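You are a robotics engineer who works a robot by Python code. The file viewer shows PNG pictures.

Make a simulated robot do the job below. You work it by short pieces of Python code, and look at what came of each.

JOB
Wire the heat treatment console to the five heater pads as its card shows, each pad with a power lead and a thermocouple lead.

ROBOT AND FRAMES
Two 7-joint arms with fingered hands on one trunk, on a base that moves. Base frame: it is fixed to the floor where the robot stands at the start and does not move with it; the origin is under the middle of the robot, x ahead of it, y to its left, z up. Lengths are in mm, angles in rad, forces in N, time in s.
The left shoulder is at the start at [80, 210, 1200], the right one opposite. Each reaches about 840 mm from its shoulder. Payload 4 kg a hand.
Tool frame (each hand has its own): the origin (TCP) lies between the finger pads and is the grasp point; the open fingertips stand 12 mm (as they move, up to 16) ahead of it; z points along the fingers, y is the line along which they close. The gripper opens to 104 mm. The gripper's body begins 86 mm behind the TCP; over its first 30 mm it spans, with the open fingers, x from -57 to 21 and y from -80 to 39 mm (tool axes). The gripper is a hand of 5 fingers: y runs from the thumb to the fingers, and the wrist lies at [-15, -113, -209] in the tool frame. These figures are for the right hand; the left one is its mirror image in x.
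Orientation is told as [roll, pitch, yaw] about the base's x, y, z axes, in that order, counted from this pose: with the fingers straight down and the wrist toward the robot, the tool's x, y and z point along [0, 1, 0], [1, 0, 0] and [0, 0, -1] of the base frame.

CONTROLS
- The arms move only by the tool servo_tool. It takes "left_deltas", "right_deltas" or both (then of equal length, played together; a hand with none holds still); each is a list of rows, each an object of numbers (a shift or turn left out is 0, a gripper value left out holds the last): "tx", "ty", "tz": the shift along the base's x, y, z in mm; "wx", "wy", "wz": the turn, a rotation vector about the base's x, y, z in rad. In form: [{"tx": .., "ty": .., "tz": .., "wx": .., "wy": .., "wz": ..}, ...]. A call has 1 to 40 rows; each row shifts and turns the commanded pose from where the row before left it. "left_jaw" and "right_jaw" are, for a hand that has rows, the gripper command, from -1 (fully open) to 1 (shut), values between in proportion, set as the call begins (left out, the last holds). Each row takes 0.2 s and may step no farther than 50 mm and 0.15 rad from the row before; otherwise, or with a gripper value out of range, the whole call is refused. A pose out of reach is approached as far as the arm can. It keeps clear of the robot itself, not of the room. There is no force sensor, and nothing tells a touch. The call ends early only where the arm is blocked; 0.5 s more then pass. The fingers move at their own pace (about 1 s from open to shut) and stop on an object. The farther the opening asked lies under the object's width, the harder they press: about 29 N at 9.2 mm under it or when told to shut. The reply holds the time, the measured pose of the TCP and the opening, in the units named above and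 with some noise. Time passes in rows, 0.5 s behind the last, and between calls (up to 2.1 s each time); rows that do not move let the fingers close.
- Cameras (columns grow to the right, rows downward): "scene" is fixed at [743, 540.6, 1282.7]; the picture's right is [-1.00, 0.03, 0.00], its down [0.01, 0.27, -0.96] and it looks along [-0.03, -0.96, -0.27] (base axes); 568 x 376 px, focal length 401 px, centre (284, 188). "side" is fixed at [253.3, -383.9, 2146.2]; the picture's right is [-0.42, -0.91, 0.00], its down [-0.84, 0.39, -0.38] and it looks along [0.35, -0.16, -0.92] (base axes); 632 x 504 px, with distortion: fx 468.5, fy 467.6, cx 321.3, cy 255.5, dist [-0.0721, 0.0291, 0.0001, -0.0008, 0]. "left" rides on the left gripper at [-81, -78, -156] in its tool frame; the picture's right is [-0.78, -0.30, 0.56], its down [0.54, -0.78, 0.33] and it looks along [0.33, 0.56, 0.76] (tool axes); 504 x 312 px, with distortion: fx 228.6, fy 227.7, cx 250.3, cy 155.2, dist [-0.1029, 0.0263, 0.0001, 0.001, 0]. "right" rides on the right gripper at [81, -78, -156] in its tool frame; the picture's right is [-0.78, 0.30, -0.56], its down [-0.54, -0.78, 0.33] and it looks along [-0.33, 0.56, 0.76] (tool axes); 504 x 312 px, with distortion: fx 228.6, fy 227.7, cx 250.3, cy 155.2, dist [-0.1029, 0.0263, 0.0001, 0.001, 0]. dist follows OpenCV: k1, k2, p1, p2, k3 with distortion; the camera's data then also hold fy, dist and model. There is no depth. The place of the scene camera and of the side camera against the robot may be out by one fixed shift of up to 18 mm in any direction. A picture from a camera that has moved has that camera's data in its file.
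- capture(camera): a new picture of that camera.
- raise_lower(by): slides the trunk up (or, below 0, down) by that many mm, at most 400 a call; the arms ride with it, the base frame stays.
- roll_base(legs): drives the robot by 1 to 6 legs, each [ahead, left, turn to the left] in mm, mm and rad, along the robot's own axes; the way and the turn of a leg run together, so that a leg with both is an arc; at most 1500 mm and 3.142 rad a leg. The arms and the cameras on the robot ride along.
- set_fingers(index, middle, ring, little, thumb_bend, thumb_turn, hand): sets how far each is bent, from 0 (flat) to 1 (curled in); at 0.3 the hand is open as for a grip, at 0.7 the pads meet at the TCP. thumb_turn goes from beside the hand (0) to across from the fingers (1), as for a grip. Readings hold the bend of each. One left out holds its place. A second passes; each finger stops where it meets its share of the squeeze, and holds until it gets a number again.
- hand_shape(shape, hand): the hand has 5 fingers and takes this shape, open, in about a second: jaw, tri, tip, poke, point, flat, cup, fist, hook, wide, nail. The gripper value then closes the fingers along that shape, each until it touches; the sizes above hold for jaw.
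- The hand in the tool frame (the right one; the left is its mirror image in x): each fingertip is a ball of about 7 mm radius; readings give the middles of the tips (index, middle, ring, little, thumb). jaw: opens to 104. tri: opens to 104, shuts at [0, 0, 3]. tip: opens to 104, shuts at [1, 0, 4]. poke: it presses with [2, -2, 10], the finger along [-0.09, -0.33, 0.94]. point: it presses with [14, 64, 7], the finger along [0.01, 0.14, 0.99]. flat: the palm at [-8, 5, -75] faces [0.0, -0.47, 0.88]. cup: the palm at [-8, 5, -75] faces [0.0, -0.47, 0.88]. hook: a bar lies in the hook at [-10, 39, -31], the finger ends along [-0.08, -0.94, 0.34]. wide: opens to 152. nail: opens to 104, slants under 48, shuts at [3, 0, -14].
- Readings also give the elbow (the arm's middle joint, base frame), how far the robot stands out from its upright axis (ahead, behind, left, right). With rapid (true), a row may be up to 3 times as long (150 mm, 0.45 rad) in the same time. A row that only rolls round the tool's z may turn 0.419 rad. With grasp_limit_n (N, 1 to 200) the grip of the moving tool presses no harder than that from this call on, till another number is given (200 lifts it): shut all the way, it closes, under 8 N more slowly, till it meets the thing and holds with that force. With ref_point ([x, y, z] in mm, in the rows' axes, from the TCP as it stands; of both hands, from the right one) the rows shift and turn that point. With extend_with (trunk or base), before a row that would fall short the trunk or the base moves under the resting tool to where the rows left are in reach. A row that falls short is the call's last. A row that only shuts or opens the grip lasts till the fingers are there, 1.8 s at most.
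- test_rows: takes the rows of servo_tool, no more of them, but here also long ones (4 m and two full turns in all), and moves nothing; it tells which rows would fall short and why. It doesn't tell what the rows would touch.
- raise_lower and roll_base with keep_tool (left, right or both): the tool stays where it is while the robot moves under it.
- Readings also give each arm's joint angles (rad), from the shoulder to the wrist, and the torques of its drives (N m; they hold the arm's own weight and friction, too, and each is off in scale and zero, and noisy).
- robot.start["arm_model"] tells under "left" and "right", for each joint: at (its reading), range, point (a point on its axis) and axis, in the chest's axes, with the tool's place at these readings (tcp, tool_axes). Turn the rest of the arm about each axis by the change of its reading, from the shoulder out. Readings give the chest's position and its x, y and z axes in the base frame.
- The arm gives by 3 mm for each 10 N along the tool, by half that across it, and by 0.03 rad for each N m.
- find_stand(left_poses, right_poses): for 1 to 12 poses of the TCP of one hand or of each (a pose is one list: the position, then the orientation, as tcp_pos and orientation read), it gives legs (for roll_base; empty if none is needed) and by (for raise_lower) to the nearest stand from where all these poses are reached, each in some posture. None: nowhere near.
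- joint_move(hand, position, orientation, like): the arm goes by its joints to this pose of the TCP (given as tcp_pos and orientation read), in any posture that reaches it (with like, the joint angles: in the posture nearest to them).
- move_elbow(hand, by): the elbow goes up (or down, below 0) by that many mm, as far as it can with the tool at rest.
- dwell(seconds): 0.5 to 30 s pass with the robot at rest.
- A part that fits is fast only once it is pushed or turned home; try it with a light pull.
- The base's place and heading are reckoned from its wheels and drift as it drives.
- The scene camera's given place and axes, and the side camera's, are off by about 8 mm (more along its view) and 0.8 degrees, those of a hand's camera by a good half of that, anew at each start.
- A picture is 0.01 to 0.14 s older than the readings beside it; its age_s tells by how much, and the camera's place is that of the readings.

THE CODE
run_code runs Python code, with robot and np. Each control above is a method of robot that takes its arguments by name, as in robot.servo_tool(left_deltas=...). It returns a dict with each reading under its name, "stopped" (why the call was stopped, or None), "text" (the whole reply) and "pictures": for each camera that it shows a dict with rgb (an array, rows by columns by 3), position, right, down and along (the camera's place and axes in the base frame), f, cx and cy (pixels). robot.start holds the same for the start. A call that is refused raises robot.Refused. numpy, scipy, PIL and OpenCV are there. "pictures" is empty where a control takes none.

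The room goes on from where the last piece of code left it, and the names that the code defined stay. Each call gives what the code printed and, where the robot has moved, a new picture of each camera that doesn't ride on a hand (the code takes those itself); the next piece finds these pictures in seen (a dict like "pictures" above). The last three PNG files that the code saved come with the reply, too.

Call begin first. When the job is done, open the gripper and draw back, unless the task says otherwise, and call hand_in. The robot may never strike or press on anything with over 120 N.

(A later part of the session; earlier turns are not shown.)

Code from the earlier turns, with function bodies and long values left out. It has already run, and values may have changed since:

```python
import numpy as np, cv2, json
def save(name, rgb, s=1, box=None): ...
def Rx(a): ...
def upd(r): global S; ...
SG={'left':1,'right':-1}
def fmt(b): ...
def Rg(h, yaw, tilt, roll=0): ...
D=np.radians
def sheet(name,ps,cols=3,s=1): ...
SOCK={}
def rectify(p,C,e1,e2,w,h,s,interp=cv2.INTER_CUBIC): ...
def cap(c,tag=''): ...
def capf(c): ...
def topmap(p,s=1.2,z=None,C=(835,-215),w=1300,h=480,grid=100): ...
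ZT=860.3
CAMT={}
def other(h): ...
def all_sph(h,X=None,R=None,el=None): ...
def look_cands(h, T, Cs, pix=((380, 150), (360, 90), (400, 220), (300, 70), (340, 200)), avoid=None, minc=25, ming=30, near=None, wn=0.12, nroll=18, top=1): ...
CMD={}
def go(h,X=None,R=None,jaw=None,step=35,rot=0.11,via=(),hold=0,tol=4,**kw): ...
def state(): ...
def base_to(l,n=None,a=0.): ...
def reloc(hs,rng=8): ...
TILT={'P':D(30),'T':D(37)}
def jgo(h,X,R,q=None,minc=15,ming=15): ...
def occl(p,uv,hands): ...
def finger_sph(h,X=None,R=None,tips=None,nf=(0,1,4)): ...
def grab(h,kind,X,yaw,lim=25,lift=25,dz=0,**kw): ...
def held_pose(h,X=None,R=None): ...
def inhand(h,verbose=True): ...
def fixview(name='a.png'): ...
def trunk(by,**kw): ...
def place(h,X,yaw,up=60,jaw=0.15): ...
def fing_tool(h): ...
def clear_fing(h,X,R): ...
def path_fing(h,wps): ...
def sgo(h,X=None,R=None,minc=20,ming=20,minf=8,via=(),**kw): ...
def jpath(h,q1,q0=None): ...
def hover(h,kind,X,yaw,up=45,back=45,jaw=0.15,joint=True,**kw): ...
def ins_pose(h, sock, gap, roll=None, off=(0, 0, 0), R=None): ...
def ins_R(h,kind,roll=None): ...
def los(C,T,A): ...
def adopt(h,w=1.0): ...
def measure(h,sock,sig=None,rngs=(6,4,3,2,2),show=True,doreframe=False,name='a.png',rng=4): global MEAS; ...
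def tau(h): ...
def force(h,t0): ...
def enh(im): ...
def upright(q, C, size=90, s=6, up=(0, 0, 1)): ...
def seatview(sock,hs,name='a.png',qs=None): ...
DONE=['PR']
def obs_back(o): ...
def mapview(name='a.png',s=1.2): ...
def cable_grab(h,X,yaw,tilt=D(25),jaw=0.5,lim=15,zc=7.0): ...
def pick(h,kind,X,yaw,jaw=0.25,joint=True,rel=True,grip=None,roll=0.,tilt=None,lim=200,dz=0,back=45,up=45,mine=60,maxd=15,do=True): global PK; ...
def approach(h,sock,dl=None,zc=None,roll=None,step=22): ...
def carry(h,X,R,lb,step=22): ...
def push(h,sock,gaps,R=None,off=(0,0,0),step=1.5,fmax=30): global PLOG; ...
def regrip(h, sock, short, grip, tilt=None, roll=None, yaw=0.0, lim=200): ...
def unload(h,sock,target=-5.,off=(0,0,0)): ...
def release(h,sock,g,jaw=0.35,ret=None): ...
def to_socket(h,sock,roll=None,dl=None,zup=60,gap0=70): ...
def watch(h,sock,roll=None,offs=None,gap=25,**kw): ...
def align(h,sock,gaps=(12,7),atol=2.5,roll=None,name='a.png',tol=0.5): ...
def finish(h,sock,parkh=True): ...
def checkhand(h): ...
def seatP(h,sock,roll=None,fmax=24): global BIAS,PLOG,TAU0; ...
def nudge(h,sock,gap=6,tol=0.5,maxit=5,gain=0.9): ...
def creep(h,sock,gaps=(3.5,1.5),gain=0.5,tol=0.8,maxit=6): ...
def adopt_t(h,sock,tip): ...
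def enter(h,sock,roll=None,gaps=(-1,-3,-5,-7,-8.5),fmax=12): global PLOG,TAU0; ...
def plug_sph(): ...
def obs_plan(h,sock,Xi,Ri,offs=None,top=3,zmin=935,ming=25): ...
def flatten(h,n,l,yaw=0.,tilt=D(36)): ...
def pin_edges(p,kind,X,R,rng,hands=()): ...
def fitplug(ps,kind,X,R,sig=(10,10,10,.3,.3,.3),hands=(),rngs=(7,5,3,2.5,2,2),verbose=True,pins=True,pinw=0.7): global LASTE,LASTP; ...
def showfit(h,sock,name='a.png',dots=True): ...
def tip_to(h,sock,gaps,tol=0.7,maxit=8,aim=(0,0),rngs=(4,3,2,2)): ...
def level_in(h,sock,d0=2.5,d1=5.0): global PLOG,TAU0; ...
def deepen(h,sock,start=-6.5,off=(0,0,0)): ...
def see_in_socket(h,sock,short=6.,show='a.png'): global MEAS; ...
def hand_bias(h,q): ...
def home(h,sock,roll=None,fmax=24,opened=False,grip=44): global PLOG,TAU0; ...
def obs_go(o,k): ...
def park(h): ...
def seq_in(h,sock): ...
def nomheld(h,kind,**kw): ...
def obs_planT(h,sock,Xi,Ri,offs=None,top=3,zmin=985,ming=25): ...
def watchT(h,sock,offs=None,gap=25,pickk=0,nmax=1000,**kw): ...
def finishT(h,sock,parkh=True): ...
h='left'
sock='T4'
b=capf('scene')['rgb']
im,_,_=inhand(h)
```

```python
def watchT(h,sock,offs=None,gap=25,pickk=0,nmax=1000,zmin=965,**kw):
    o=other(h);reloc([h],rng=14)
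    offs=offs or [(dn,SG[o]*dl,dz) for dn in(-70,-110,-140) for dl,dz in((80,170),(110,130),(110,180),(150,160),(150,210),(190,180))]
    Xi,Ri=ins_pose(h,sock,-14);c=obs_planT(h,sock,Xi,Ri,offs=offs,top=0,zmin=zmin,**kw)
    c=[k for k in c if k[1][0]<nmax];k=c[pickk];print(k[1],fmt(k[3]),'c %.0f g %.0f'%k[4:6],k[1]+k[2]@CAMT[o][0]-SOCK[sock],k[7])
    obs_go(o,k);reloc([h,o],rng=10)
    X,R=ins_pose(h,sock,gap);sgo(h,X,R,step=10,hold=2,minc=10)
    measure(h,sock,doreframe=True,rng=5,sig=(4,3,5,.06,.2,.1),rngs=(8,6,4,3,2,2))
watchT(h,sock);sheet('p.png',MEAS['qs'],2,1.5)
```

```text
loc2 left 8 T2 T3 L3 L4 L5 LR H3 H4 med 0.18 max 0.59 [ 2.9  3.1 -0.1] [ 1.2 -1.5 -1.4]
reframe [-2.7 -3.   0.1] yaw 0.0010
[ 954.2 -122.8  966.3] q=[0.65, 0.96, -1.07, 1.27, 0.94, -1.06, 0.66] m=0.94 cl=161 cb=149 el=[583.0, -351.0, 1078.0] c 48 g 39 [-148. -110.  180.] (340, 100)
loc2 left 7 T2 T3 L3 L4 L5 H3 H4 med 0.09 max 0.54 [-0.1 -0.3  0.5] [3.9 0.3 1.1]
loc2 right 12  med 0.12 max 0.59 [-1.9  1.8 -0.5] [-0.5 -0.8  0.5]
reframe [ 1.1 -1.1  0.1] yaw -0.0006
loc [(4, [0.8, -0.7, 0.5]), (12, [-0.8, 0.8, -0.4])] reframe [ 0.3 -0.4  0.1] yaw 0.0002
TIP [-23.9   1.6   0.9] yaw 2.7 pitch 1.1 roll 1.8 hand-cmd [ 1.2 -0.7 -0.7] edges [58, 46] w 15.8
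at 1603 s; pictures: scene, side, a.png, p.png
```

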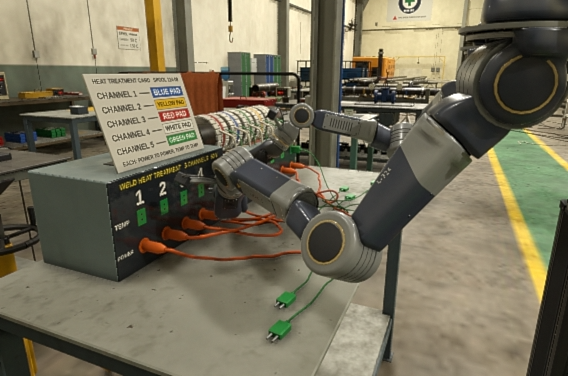

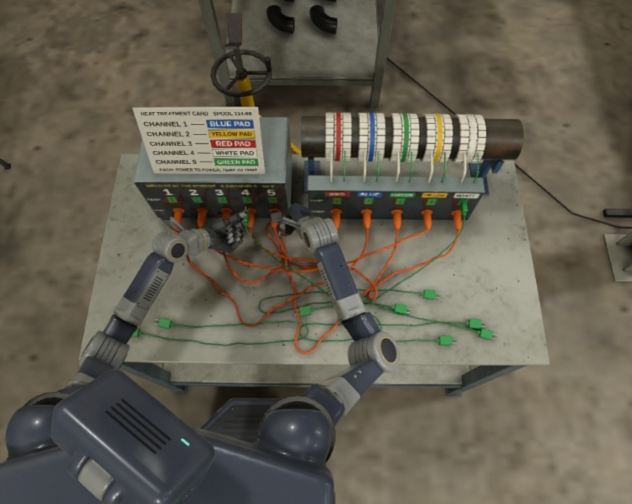

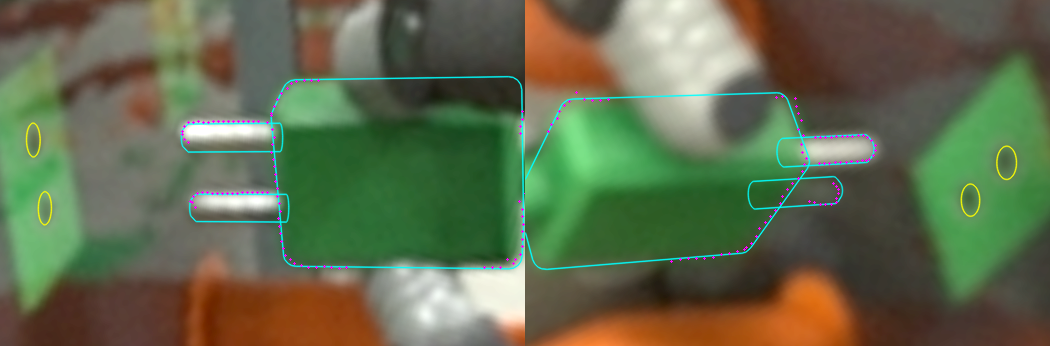

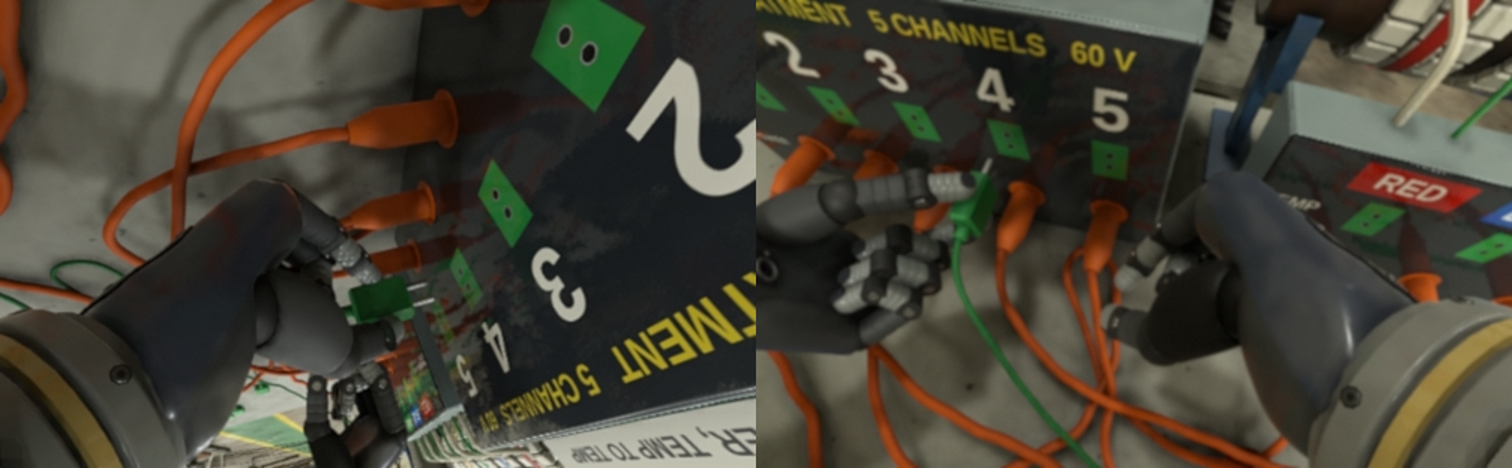

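```python
def seqT(h,sock,square=True):
    if square:
        adopt(h,0.8);X,R=ins_pose(h,sock,18);sgo(h,X,R,step=5,rot=0.05,hold=3,minc=3,minf=2);measure(h,sock,show=False)
    tip_to(h,sock,(11,6,3),tol=0.6,maxit=5);showfit(h,sock,'p.png')
    t=MEAS['tip']
    if np.linalg.norm(t[1:])>1.2: return False
    return inT(h,sock)
def inT(h,sock):
    ok=enter(h,sock,gaps=(0,-2,-4,-6,-8),fmax=8);measure(h,sock)
    if not ok or MEAS['tip'][0]<3: return False
    push(h,sock,np.arange(-9.5,-26,-1.5),fmax=15)
    seatview(sock,[h,other(h)],'b.png');see_in_socket(h,sock,1.,show=None);return True
print(seqT(h,sock))
```

```text
loc [(4, [1.1, -1.7, 0.5]), (12, [-0.3, 0.2, -0.3])] TIP [-17.8  -0.1  -0.6] yaw 0.9 pitch -0.3 roll 1.7 hand-cmd [ 0.9 -1.  -1.1] edges [59, 44] w 15.8
loc [(3, [1.2, -1.0, -0.3]), (12, [-0.3, 0.2, -0.2])] TIP [-11.3   0.7  -0.5] yaw 1.8 pitch -0.6 roll 3.3 hand-cmd [ 1.2 -0.8 -1. ] edges [59, 44] w 15.8
loc [(2, [1.5, -1.3, 0.5]), (11, [-0.3, 0.2, -0.3])] TIP [-5.9  1.1  0.4] yaw 3.0 pitch -0.5 roll 1.4 hand-cmd [ 1.8 -0.4 -0.5] edges [56, 40] w 15.8
loc [(2, [0.4, -0.5, -0.1]), (11, [-0.3, 0.2, -0.3])] TIP [-3.6  0.4 -0.5] yaw 3.0 pitch -0.9 roll -0.4 hand-cmd [ 1.5 -0.5 -1. ] edges [51, 39] w 15.8
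loc [(2, [0.5, -1.1, 0.9]), (11, [-0.3, 0.3, -0.3])] TIP [-3.5  1.4  0.9] yaw 4.6 pitch -0.6 roll 0.6 hand-cmd [ 1.1 -0.5 -0.3] edges [53, 39] w 15.8
loc [(2, [1.5, -0.8, 0.2]), (11, [-0.4, 0.3, -0.3])] TIP [-3.4  0.4 -0.1] yaw 4.6 pitch -0.7 roll 1.6 hand-cmd [ 0.7 -0.4 -0.5] edges [53, 36] w 15.8
depth:dev/F 0:0.2/0(0,0) 2:-1.2/1(-0,-0) 4:-1.6/2(-0,-0) 6:-1.6/4(0,-0) 8:-1.6/5(-0,0) w 13.4 [[-0.4, 15.8, 4.9], [0.2, -16.7, 3.1]]
loc [(3, [0.0, -0.1, 0.9]), (11, [-0.3, 0.3, -0.2])] TIP [5.9 1.7 0.6] yaw 6.1 pitch 2.2 roll 3.3 hand-cmd [-0.5 -0.6 -0.1] edges [50, 23] w 13.4
depth:dev/F 10:-1.9/5(1,0) 11:-3.6/8(-0,-1) 12:-3.0/11(-2,-1) 14:-4.0/13(-3,-1) 16:-4.5/14(-2,-1) 17:-5.0/15(-3,-1) 18:-3.9/11(-1,-1) 20:-5.3/14(-3,-1) 22:-6.5/16(-3,-1) LIMIT w 13.3 [[-0.4, 15.8, 4.9], [-0.6, -16.9, 2.4]]
in socket: face [-0.1 -0.9  0.3] tail [-25.1  -0.9   0. ] edges [27, 21]
True
at 1627 s; pictures: scene, side, p.png, a.png, b.png
```

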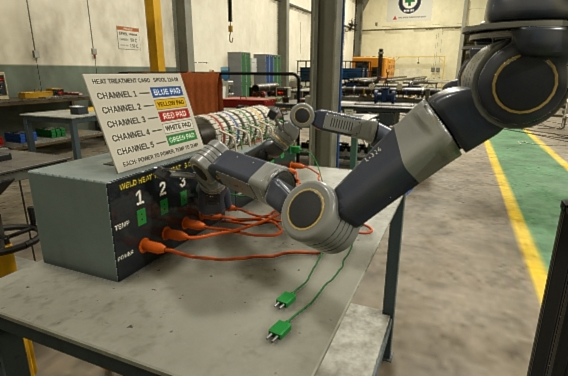

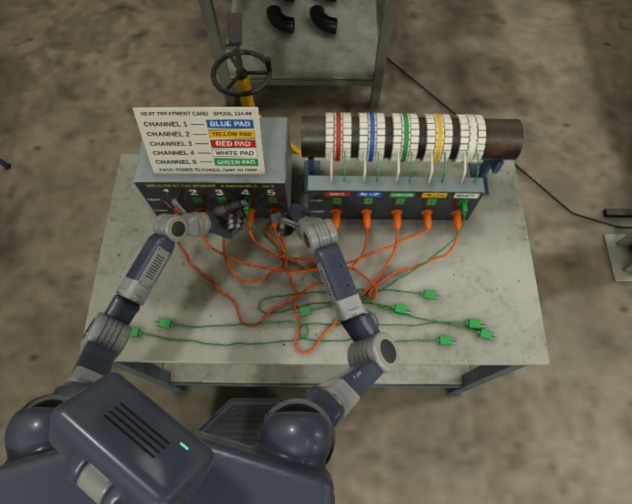

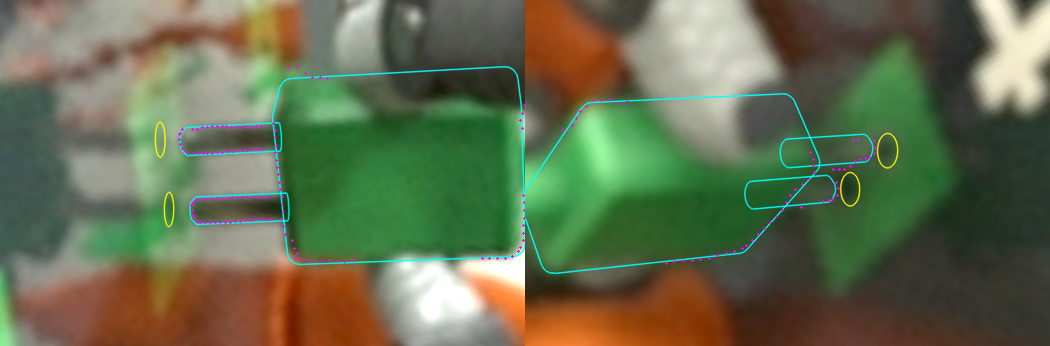

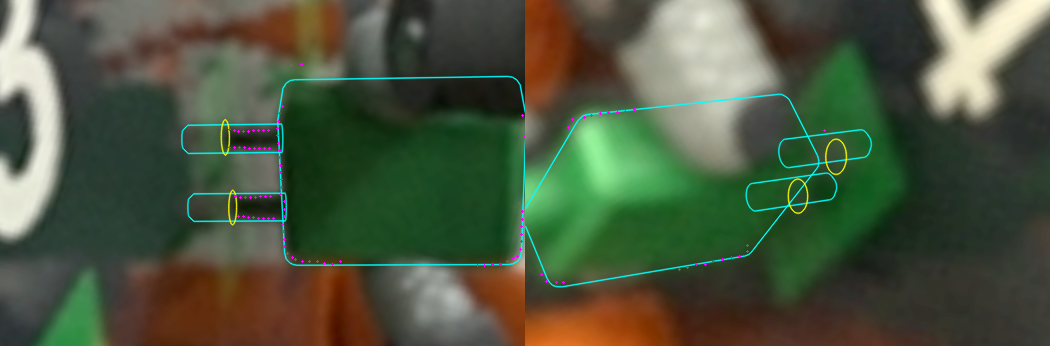

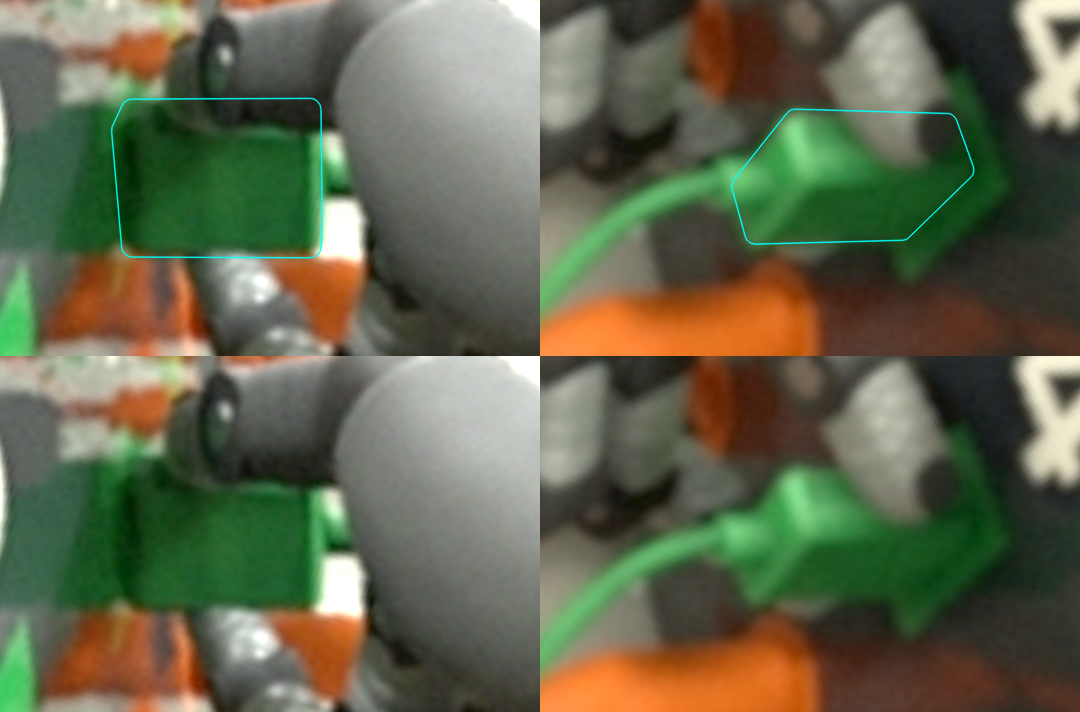

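```python
finishT(h,sock);print(DONE);m1=topmap(capf('side'),1.2);base_to(-800,n=270);m2=topmap(capf('side'),1.2);save('a.png',np.vstack([m1,m2]))
```

```text
pulled with 3.8 N at 10.6 dev [ 0.9  0.6 -1. ]
['PR', 'PG', 'P5', 'PW', 'P4', 'P3', 'P2', 'PY', 'PB', 'P1', 'TW', 'T4']
base [272.328, -804.669, 0.003] dt 5.2
at 1648 s; pictures: scene, side, b.png, a.png
```

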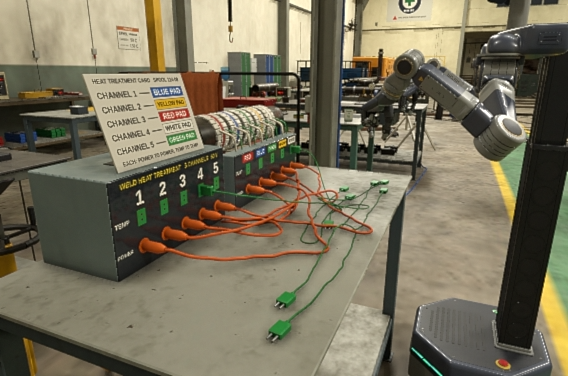

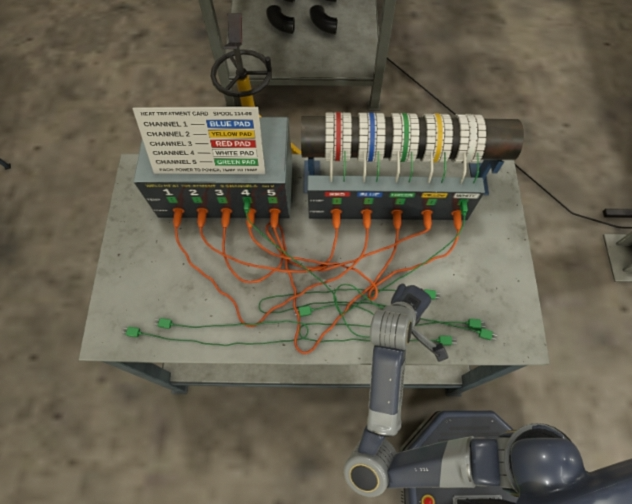

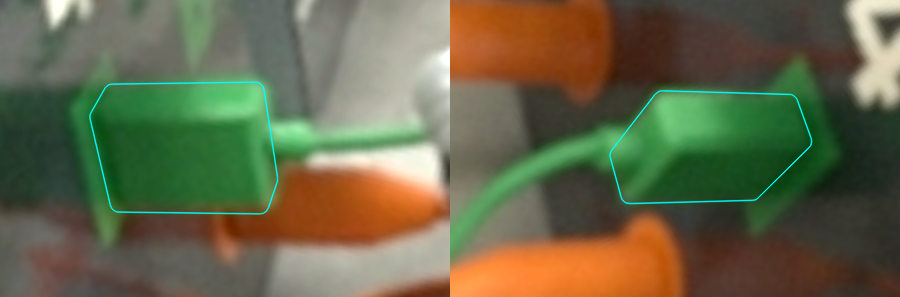

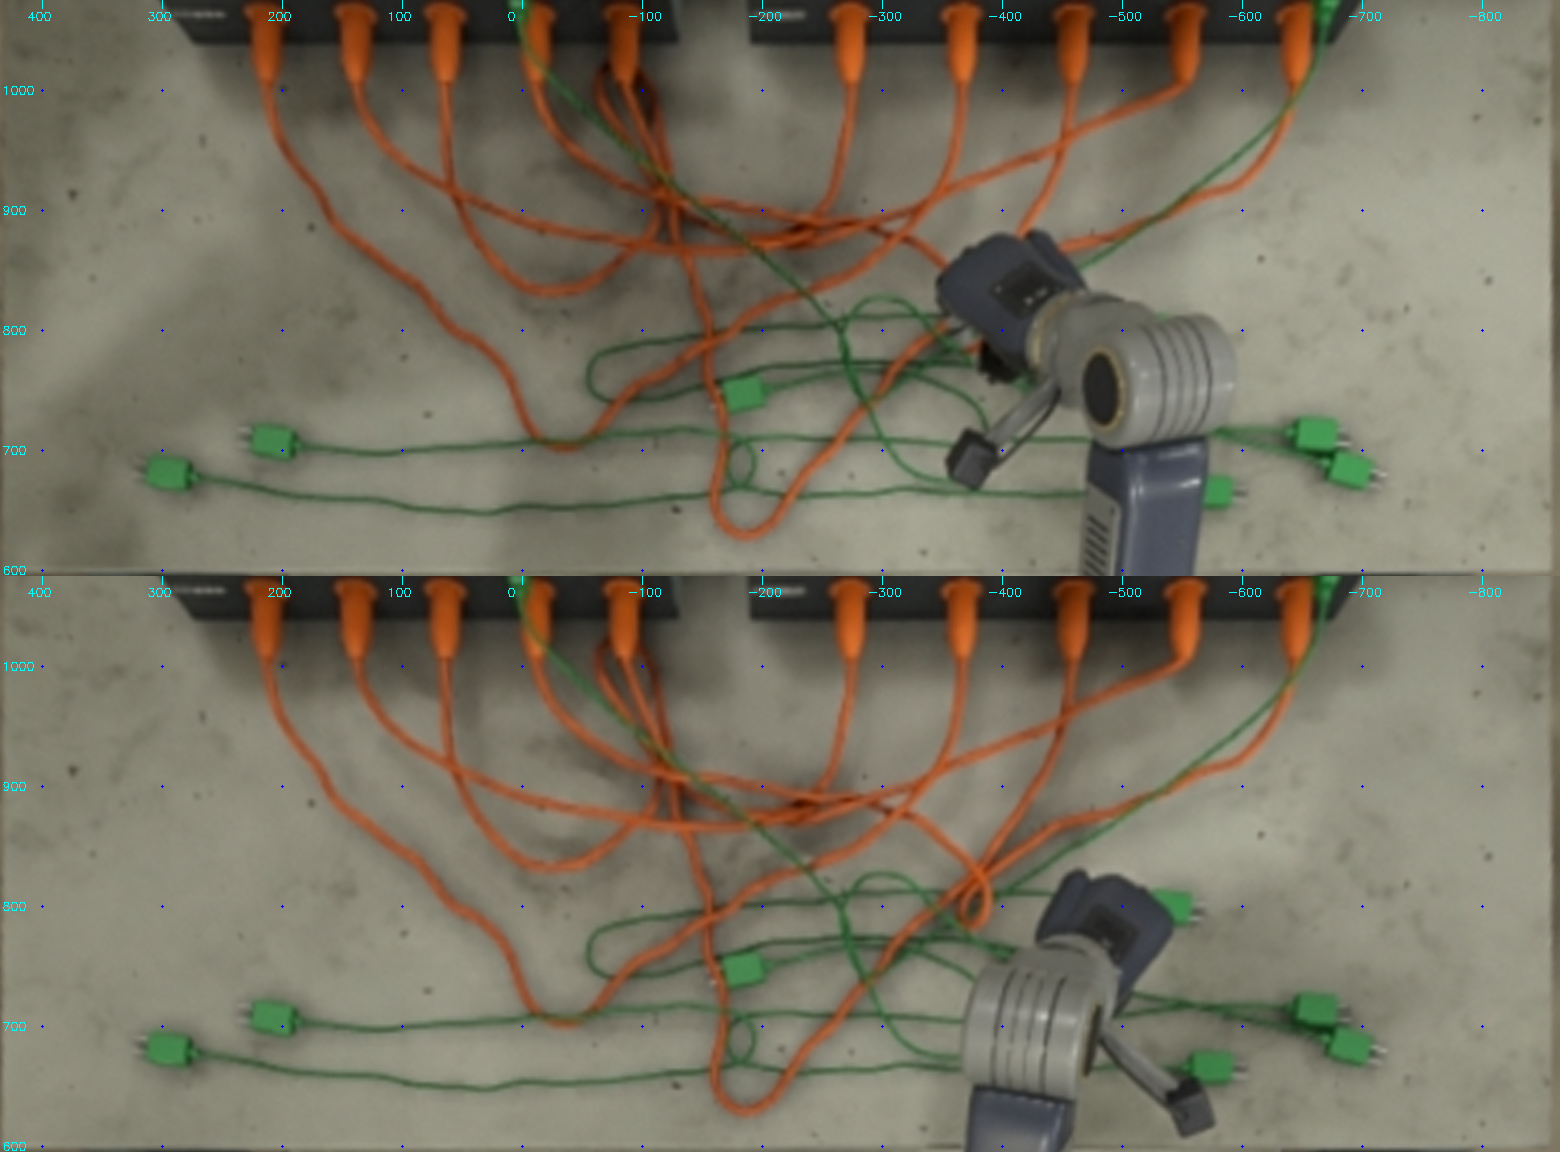

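```python
def peek(h,T,name=None,hgt=230,size=(420,260),s=2.6):
    T=np.array([T[0],T[1],865.]);o=other(h)
    c=look_cands(h,T,[T+[-40,40*SG[h],hgt],T+[-80,60*SG[h],hgt],T+[0,0,hgt+20]],pix=((380,150),(360,130)),avoid=all_sph(o),minc=40,top=80,wn=0.1)
    c=[k for k in c if k[3][1][5]<0 and k[1][2]>985];k=c[0]
    jgo(h,k[1],k[2],k[3][1]);go(h,hold=2);p=cap(h)
    im=enh(rectify(p,(T[0],T[1],ZT+3),(0,-1,0),(-1,0,0),size[0],size[1],s)[0])
    if name: save(name,im)
    return p,im
p1,i1=peek('left',(715,-580),'a.png',hgt=260)
base_to(-620,n=290)
p2,i2=peek('left',(750,-340),'b.png',hgt=270);save('p.png',p2['rgb'],2)
```

```text
base [291.025, -621.595, -0.004] dt 2.6
at 1654 s; pictures: scene, side, a.png, b.png, p.png
```

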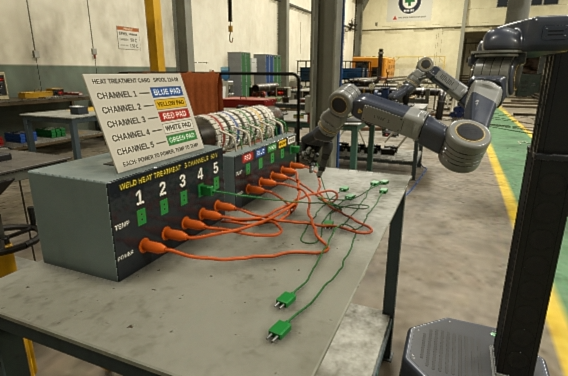

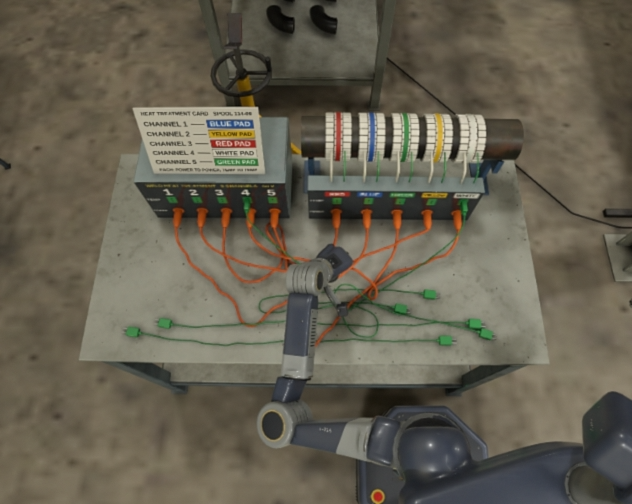

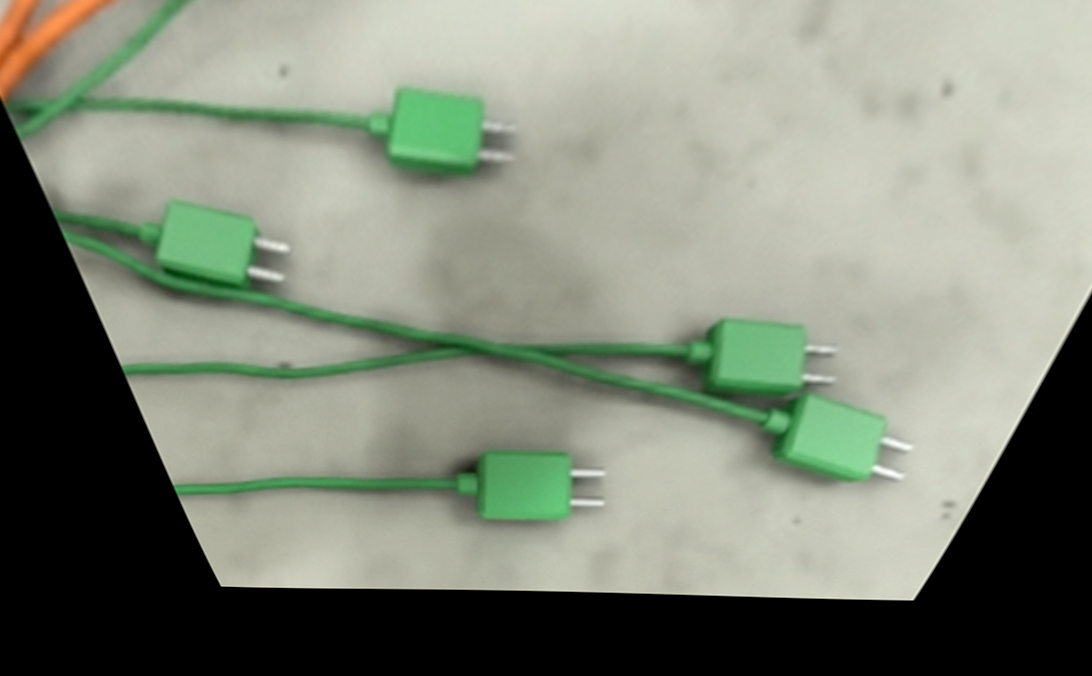

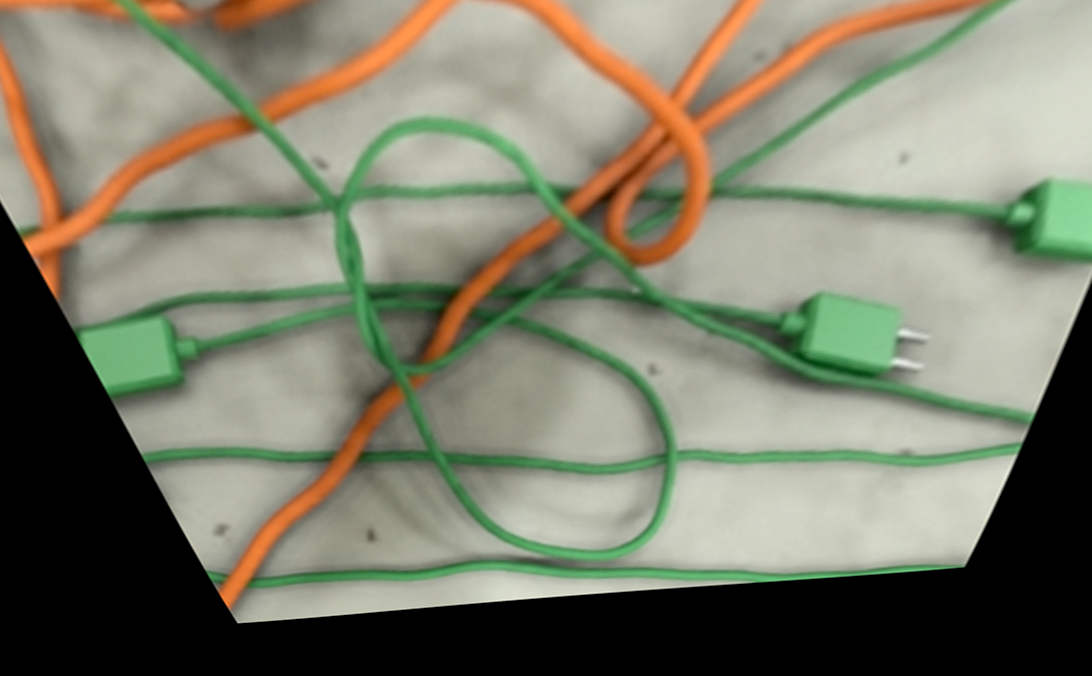

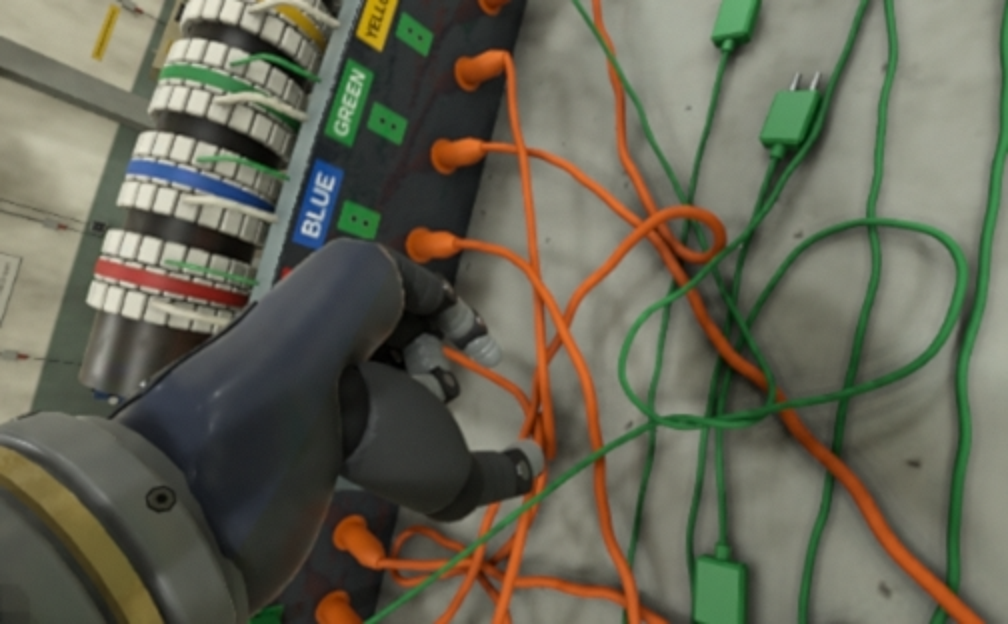

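```python
h='left';sgo(h,CMD[h][0]+[-60,0,60]);park(h);base_to(-790,n=275)
pick(h,'T',(676,-707),D(-105),lim=25,jaw=0.3,do=False,tilt=D(25));print(PK);state()
```

```text
base [276.338, -790.347, 0.0] dt 2.5
q=[1.36, 1.05, -1.95, 1.91, 1.04, -0.67, 0.54] m=0.51 cl=168 cb=177 el=[389.0, -313.0, 1113.0]
loc2 left 3 TG TY LY med 0.09 max 0.11 [ 3.2 -2.6  0.4] [ 1.7 -1.8 -3.4]
reframe [-3.8  3.8 -0.4] yaw 0.0000
loc2 left 3 TG TY LY med 0.06 max 0.11 [0.4 0.  0.3] [ 1.8 -0.9 -0.2]
fit [ 675.9 -704.2  866.6] axis [-0.306, -0.952, -0.021] [85] [62]
yaw -107.8
look first
(array([ 675.9, -704.2,  866.6]), np.float64(-1.882046155843307))
left [ 695.8 -649.   916.2] [1.41, 0.98, -1.88, 1.95, 1.04, -0.79, 0.47] el [ 379.4 -327.5 1096.5] w 38.9
right [  675.7 -1163.3  1081.2] [1.55, 1.11, -1.02, 1.84, 1.52, -1.61, -0.46] el [  350.1 -1267.6  1115.3] w 7.4
chest [ 280.6 -792.8 1258. ]
at 1663 s; pictures: scene, side, a.png
```

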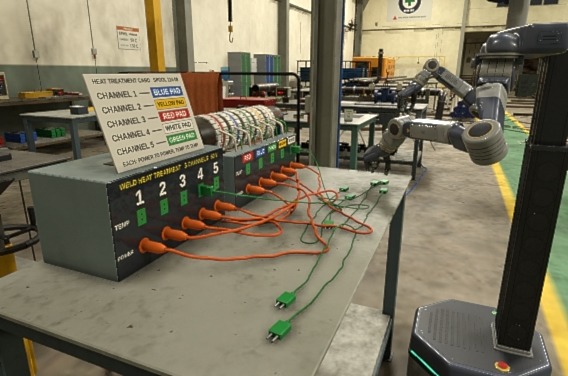

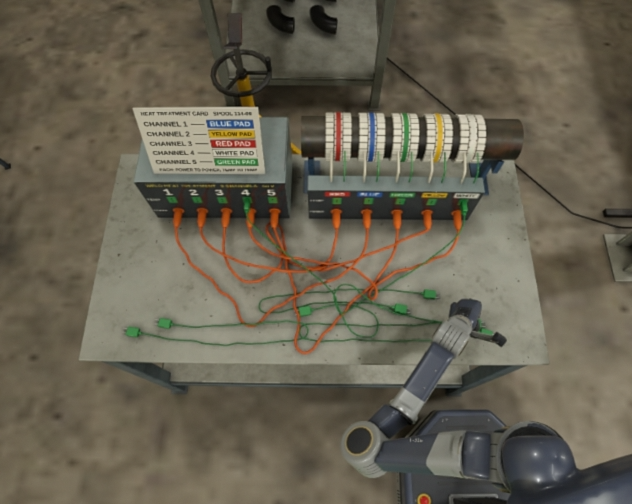

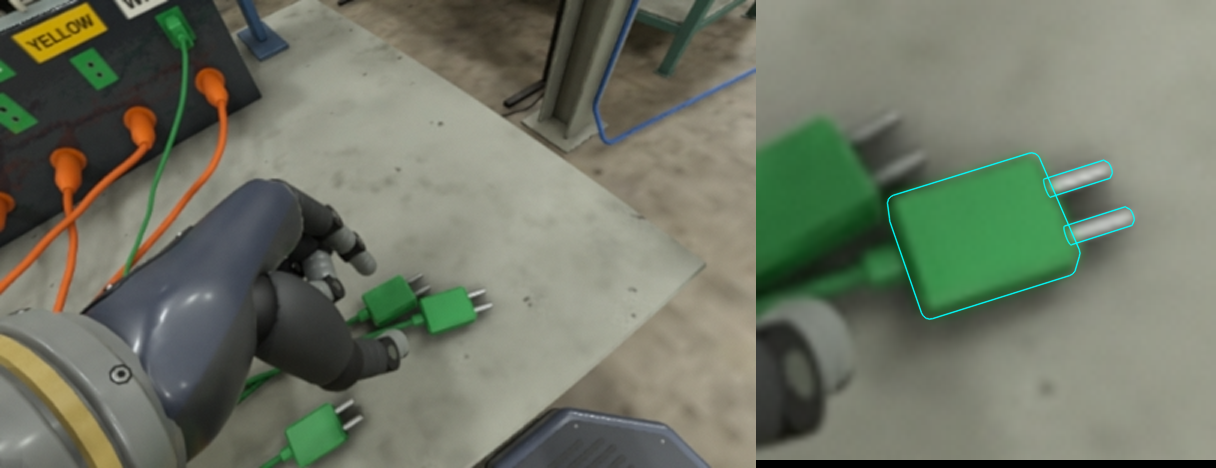

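```python
grab(h,'T',*PK,lim=25,grip=10,tilt=D(25));im,_,_=inhand(h);sheet('p.png',[im],1)
place(h,(685,-760),D(-95),up=25,jaw=0.25)
pick(h,'T',(685,-758),D(-95),lim=25,jaw=0.25,do=False,joint=False);print(PK)
```

```text
down err [-1.8 -1.  -0.3]
width 16.7 [[0.4, 16.5, 3.6], [7.7, -3.2, -57.3], [-1.0, -17.0, 2.8]]
width 17.7 [[-0.6, 17.7, 4.1], [7.6, -2.0, -58.9], [-0.2, -18.5, 3.3]]
in hand: shift [-0.5 -0.7 -0.5] turn deg [ 0.9 -2.1 -3.4] edges 44 w 17.7
loc2 left 1 TY med 0.00 max 0.00 [ 0.1 -0.4 -0.1] [-0.2  0.1 -0.5]
reloc failed
loc2 left 1 TY med 0.00 max 0.00 [ 0.1 -0.3 -0.1] [-0.2  0.1 -0.6]
fit [ 685.  -758.   866.7] axis [-0.087, -0.996, 0.0] [0] [0]
yaw -95.0
look first
(array([ 685. , -758. ,  866.7]), np.float64(-1.6580627893946132))
at 1678 s; pictures: scene, side, p.png, a.png
```

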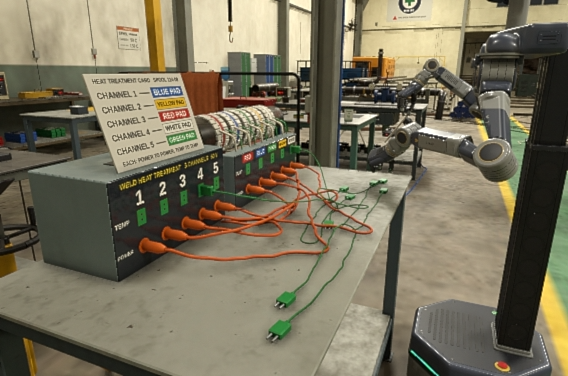

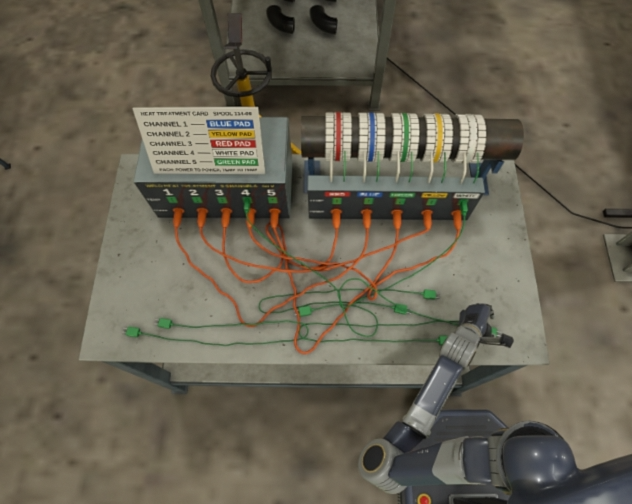

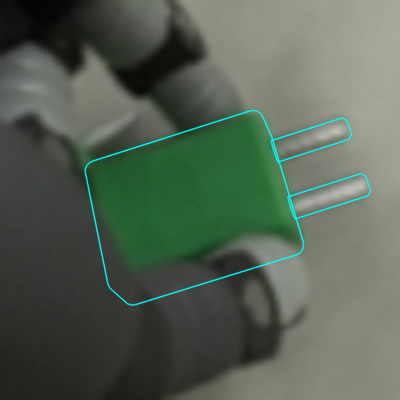

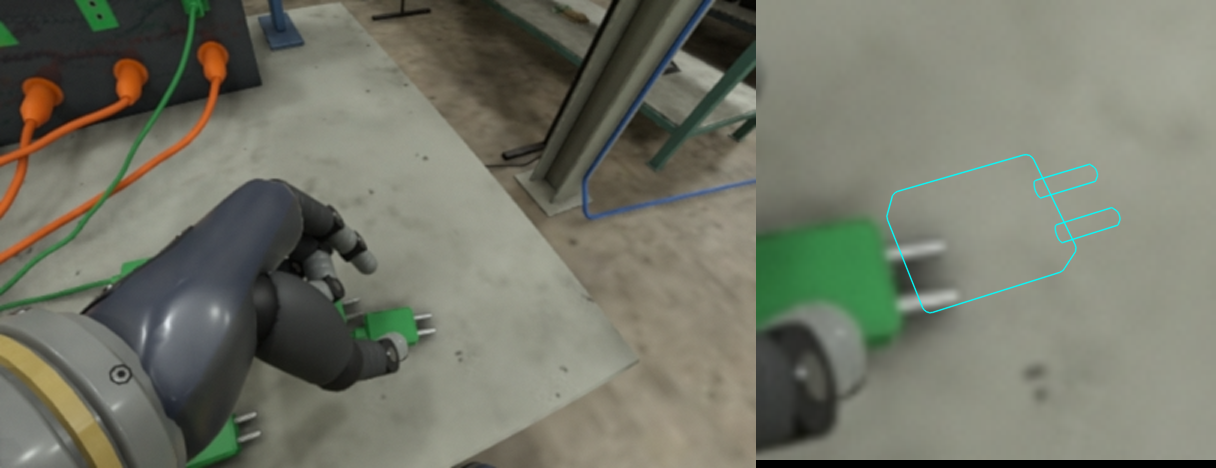

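```python
pick(h,'T',(682,-721),D(-104),lim=25,jaw=0.28,do=False,joint=False);print(PK)
```

```text
loc2 left 1 TY med 0.00 max 0.00 [0.1 0.3 0.6] [ 0.2 -0.7  0.3]
reloc failed
loc2 left 1 TY med 0.01 max 0.01 [0.1 0.2 0.5] [ 0.2 -0.9  0.4]
fit [ 683.6 -718.1  866.6] axis [-0.223, -0.975, -0.006] [84] [52]
yaw -102.9
look first
(array([ 683.6, -718.1,  866.6]), np.float64(-1.7960307149754213))
at 1680 s; pictures: scene, side, a.png
```

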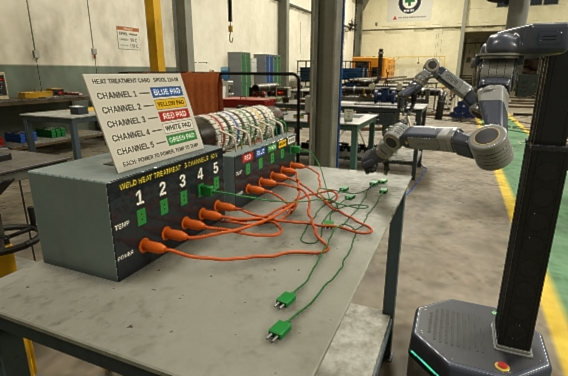

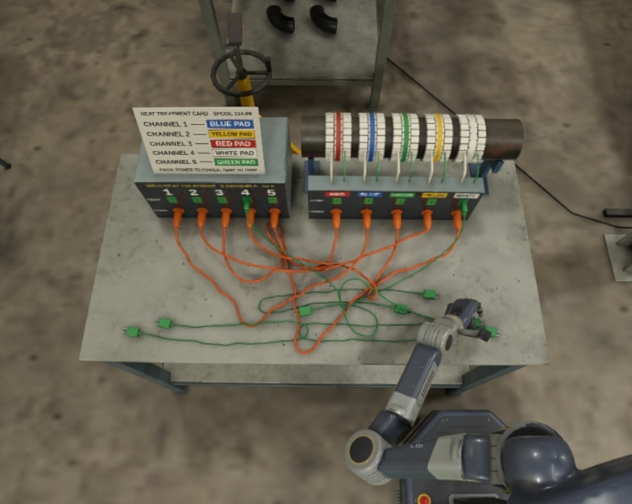

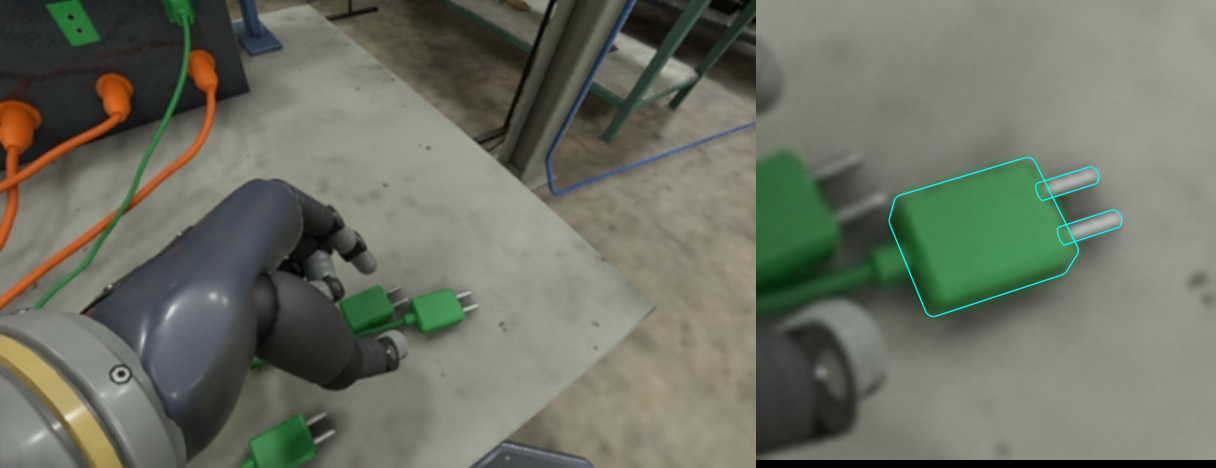

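```python
sock='TG'
grab(h,'T',*PK,lim=25); checkhand(h)
sgo(h,(740,-680,1030),Rg(h,D(-70),TILT['T']),step=20)
sgo(h,(800,-620,1060),Rx(-D(30))@Rg(h,D(-40),TILT['T']),step=20)
base_to(-740);to_socket(h,sock,dl=-30,zup=40);fixview('a.png');state();im,_,_=inhand(h);sheet('p.png',[cv2.resize(cap(h)['rgb'],None,fx=1.5,fy=1.5),im],2)
```

```text
down err [0.7 0.  0.8]
width 15.6 [[0.2, 15.4, 4.1], [8.4, -3.8, -55.3], [-0.6, -17.9, 3.1]]
width 16.7 [[0.2, 15.4, 4.1], [7.8, -1.7, -59.5], [0.7, -18.8, 2.2]]
in hand: shift [ 0.5 -1.6 -0.7] turn deg [-13.4  -2.4  -2.8] edges 59 w 16.7
base [318.38, -741.927, 0.003] dt 2.7
base [319.403, -635.092, 0.002] dt 2.9
base [322.06, -525.454, 0.008] dt 2.5
base [320.942, -423.342, 0.009] dt 2.5
left [ 950.1 -445.4  982.8] [0.3, 0.66, -0.77, 1.33, 0.9, -0.98, 2.59] el [ 559.1 -149.6 1009.9] w 15.9
right [ 718.3 -795.4 1079.8] [1.55, 1.11, -1.02, 1.84, 1.52, -1.62, -0.46] el [ 391.  -898.4 1114.6] w 7.4
chest [ 322.5 -426.3 1256.6]
in hand: shift [ 1.1 -0.8  0. ] turn deg [-23.7  -5.   -3.8] edges 56 w 15.9
at 1708 s; pictures: scene, side, a.png, p.png
```

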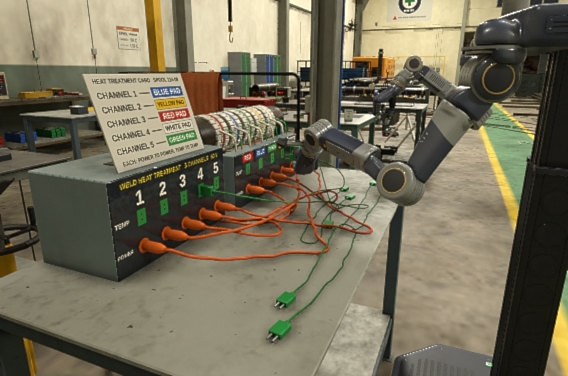

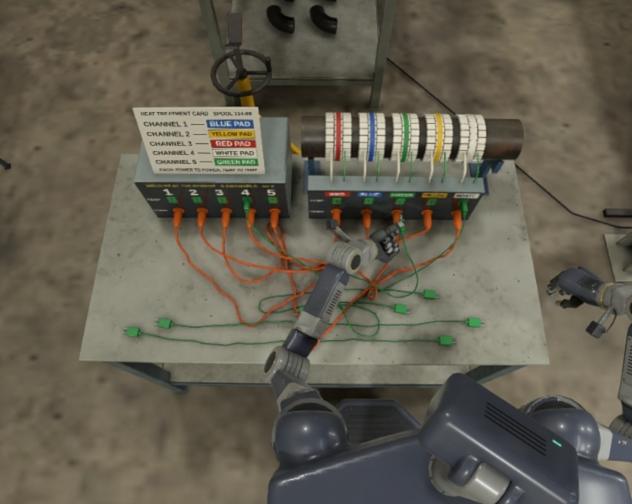

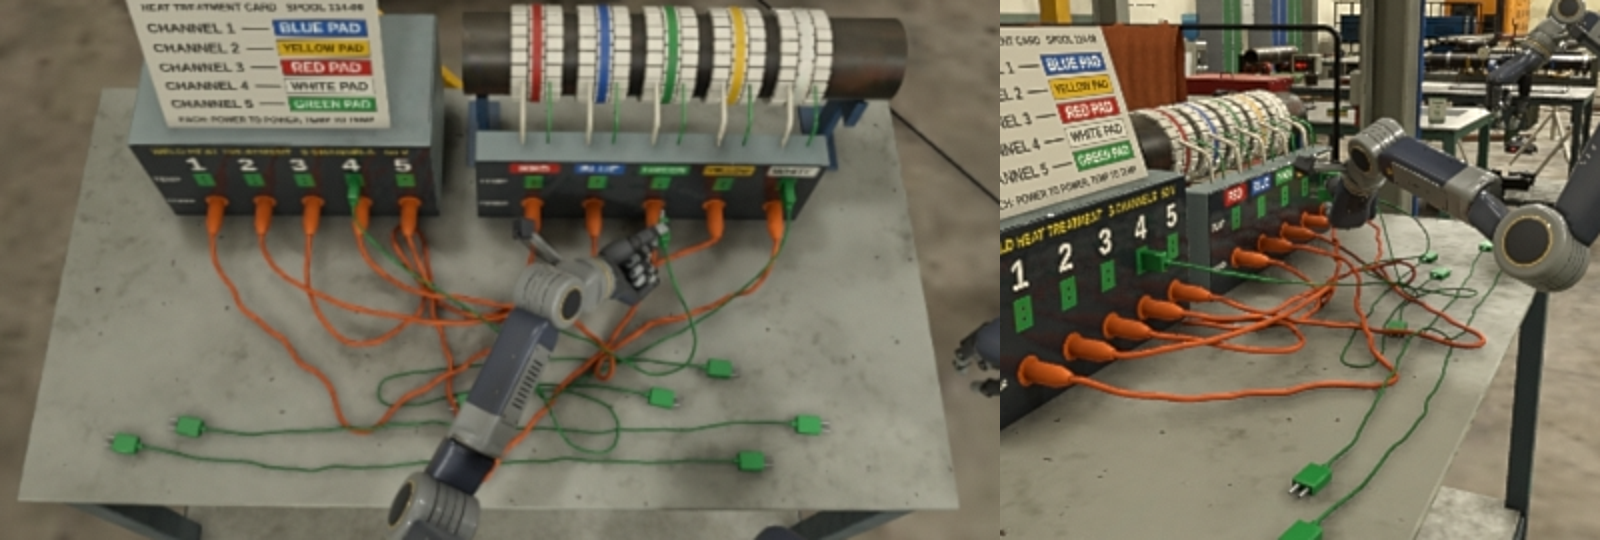

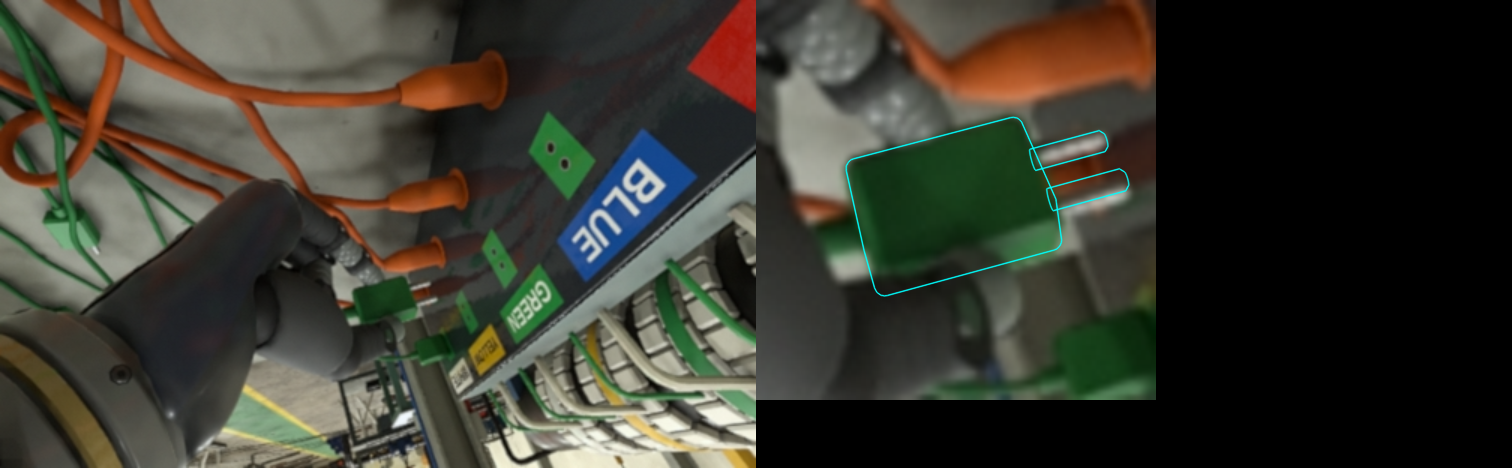

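```python
watchT(h,sock,zmin=990);sheet('p.png',MEAS['qs'],2,1.5)
```

```text
loc2 left 6 TB LB TG LG LY LW med 0.08 max 0.19 [2.  1.5 0.2] [ 3.3 -1.   2.3]
reframe [-2.5 -1.9  0.1] yaw -0.0016
[ 910.3 -527.9 1007.9] q=[0.53, 1.13, -1.0, 0.94, 1.5, -1.45, 0.78] m=0.56 cl=136 cb=159 el=[627.0, -780.0, 1119.0] c 64 g 38 [ -78. -150.  210.] (300, 70)
loc2 left 5 TB LB TG LG LW med 0.07 max 0.32 [-0.1 -0.3  0.3] [ 3.3 -0.4  0.2]
loc2 right 2 LB LG med 0.03 max 0.05 [ 0.4 -0.2  0.2] [ 1.  -0.3 -2.4]
reframe [0.  0.  0.1] yaw -0.0001
loc [(3, [0.6, -0.5, -0.5]), (2, [0.5, -0.2, 0.2])] reframe [-0.5  0.5  0.2] yaw 0.0000
TIP [-23.7   1.6   0.9] yaw 0.9 pitch 0.3 roll 2.2 hand-cmd [-0.4  2.6 -0.3] edges [61, 37] w 15.9
at 1713 s; pictures: scene, side, a.png, p.png
```

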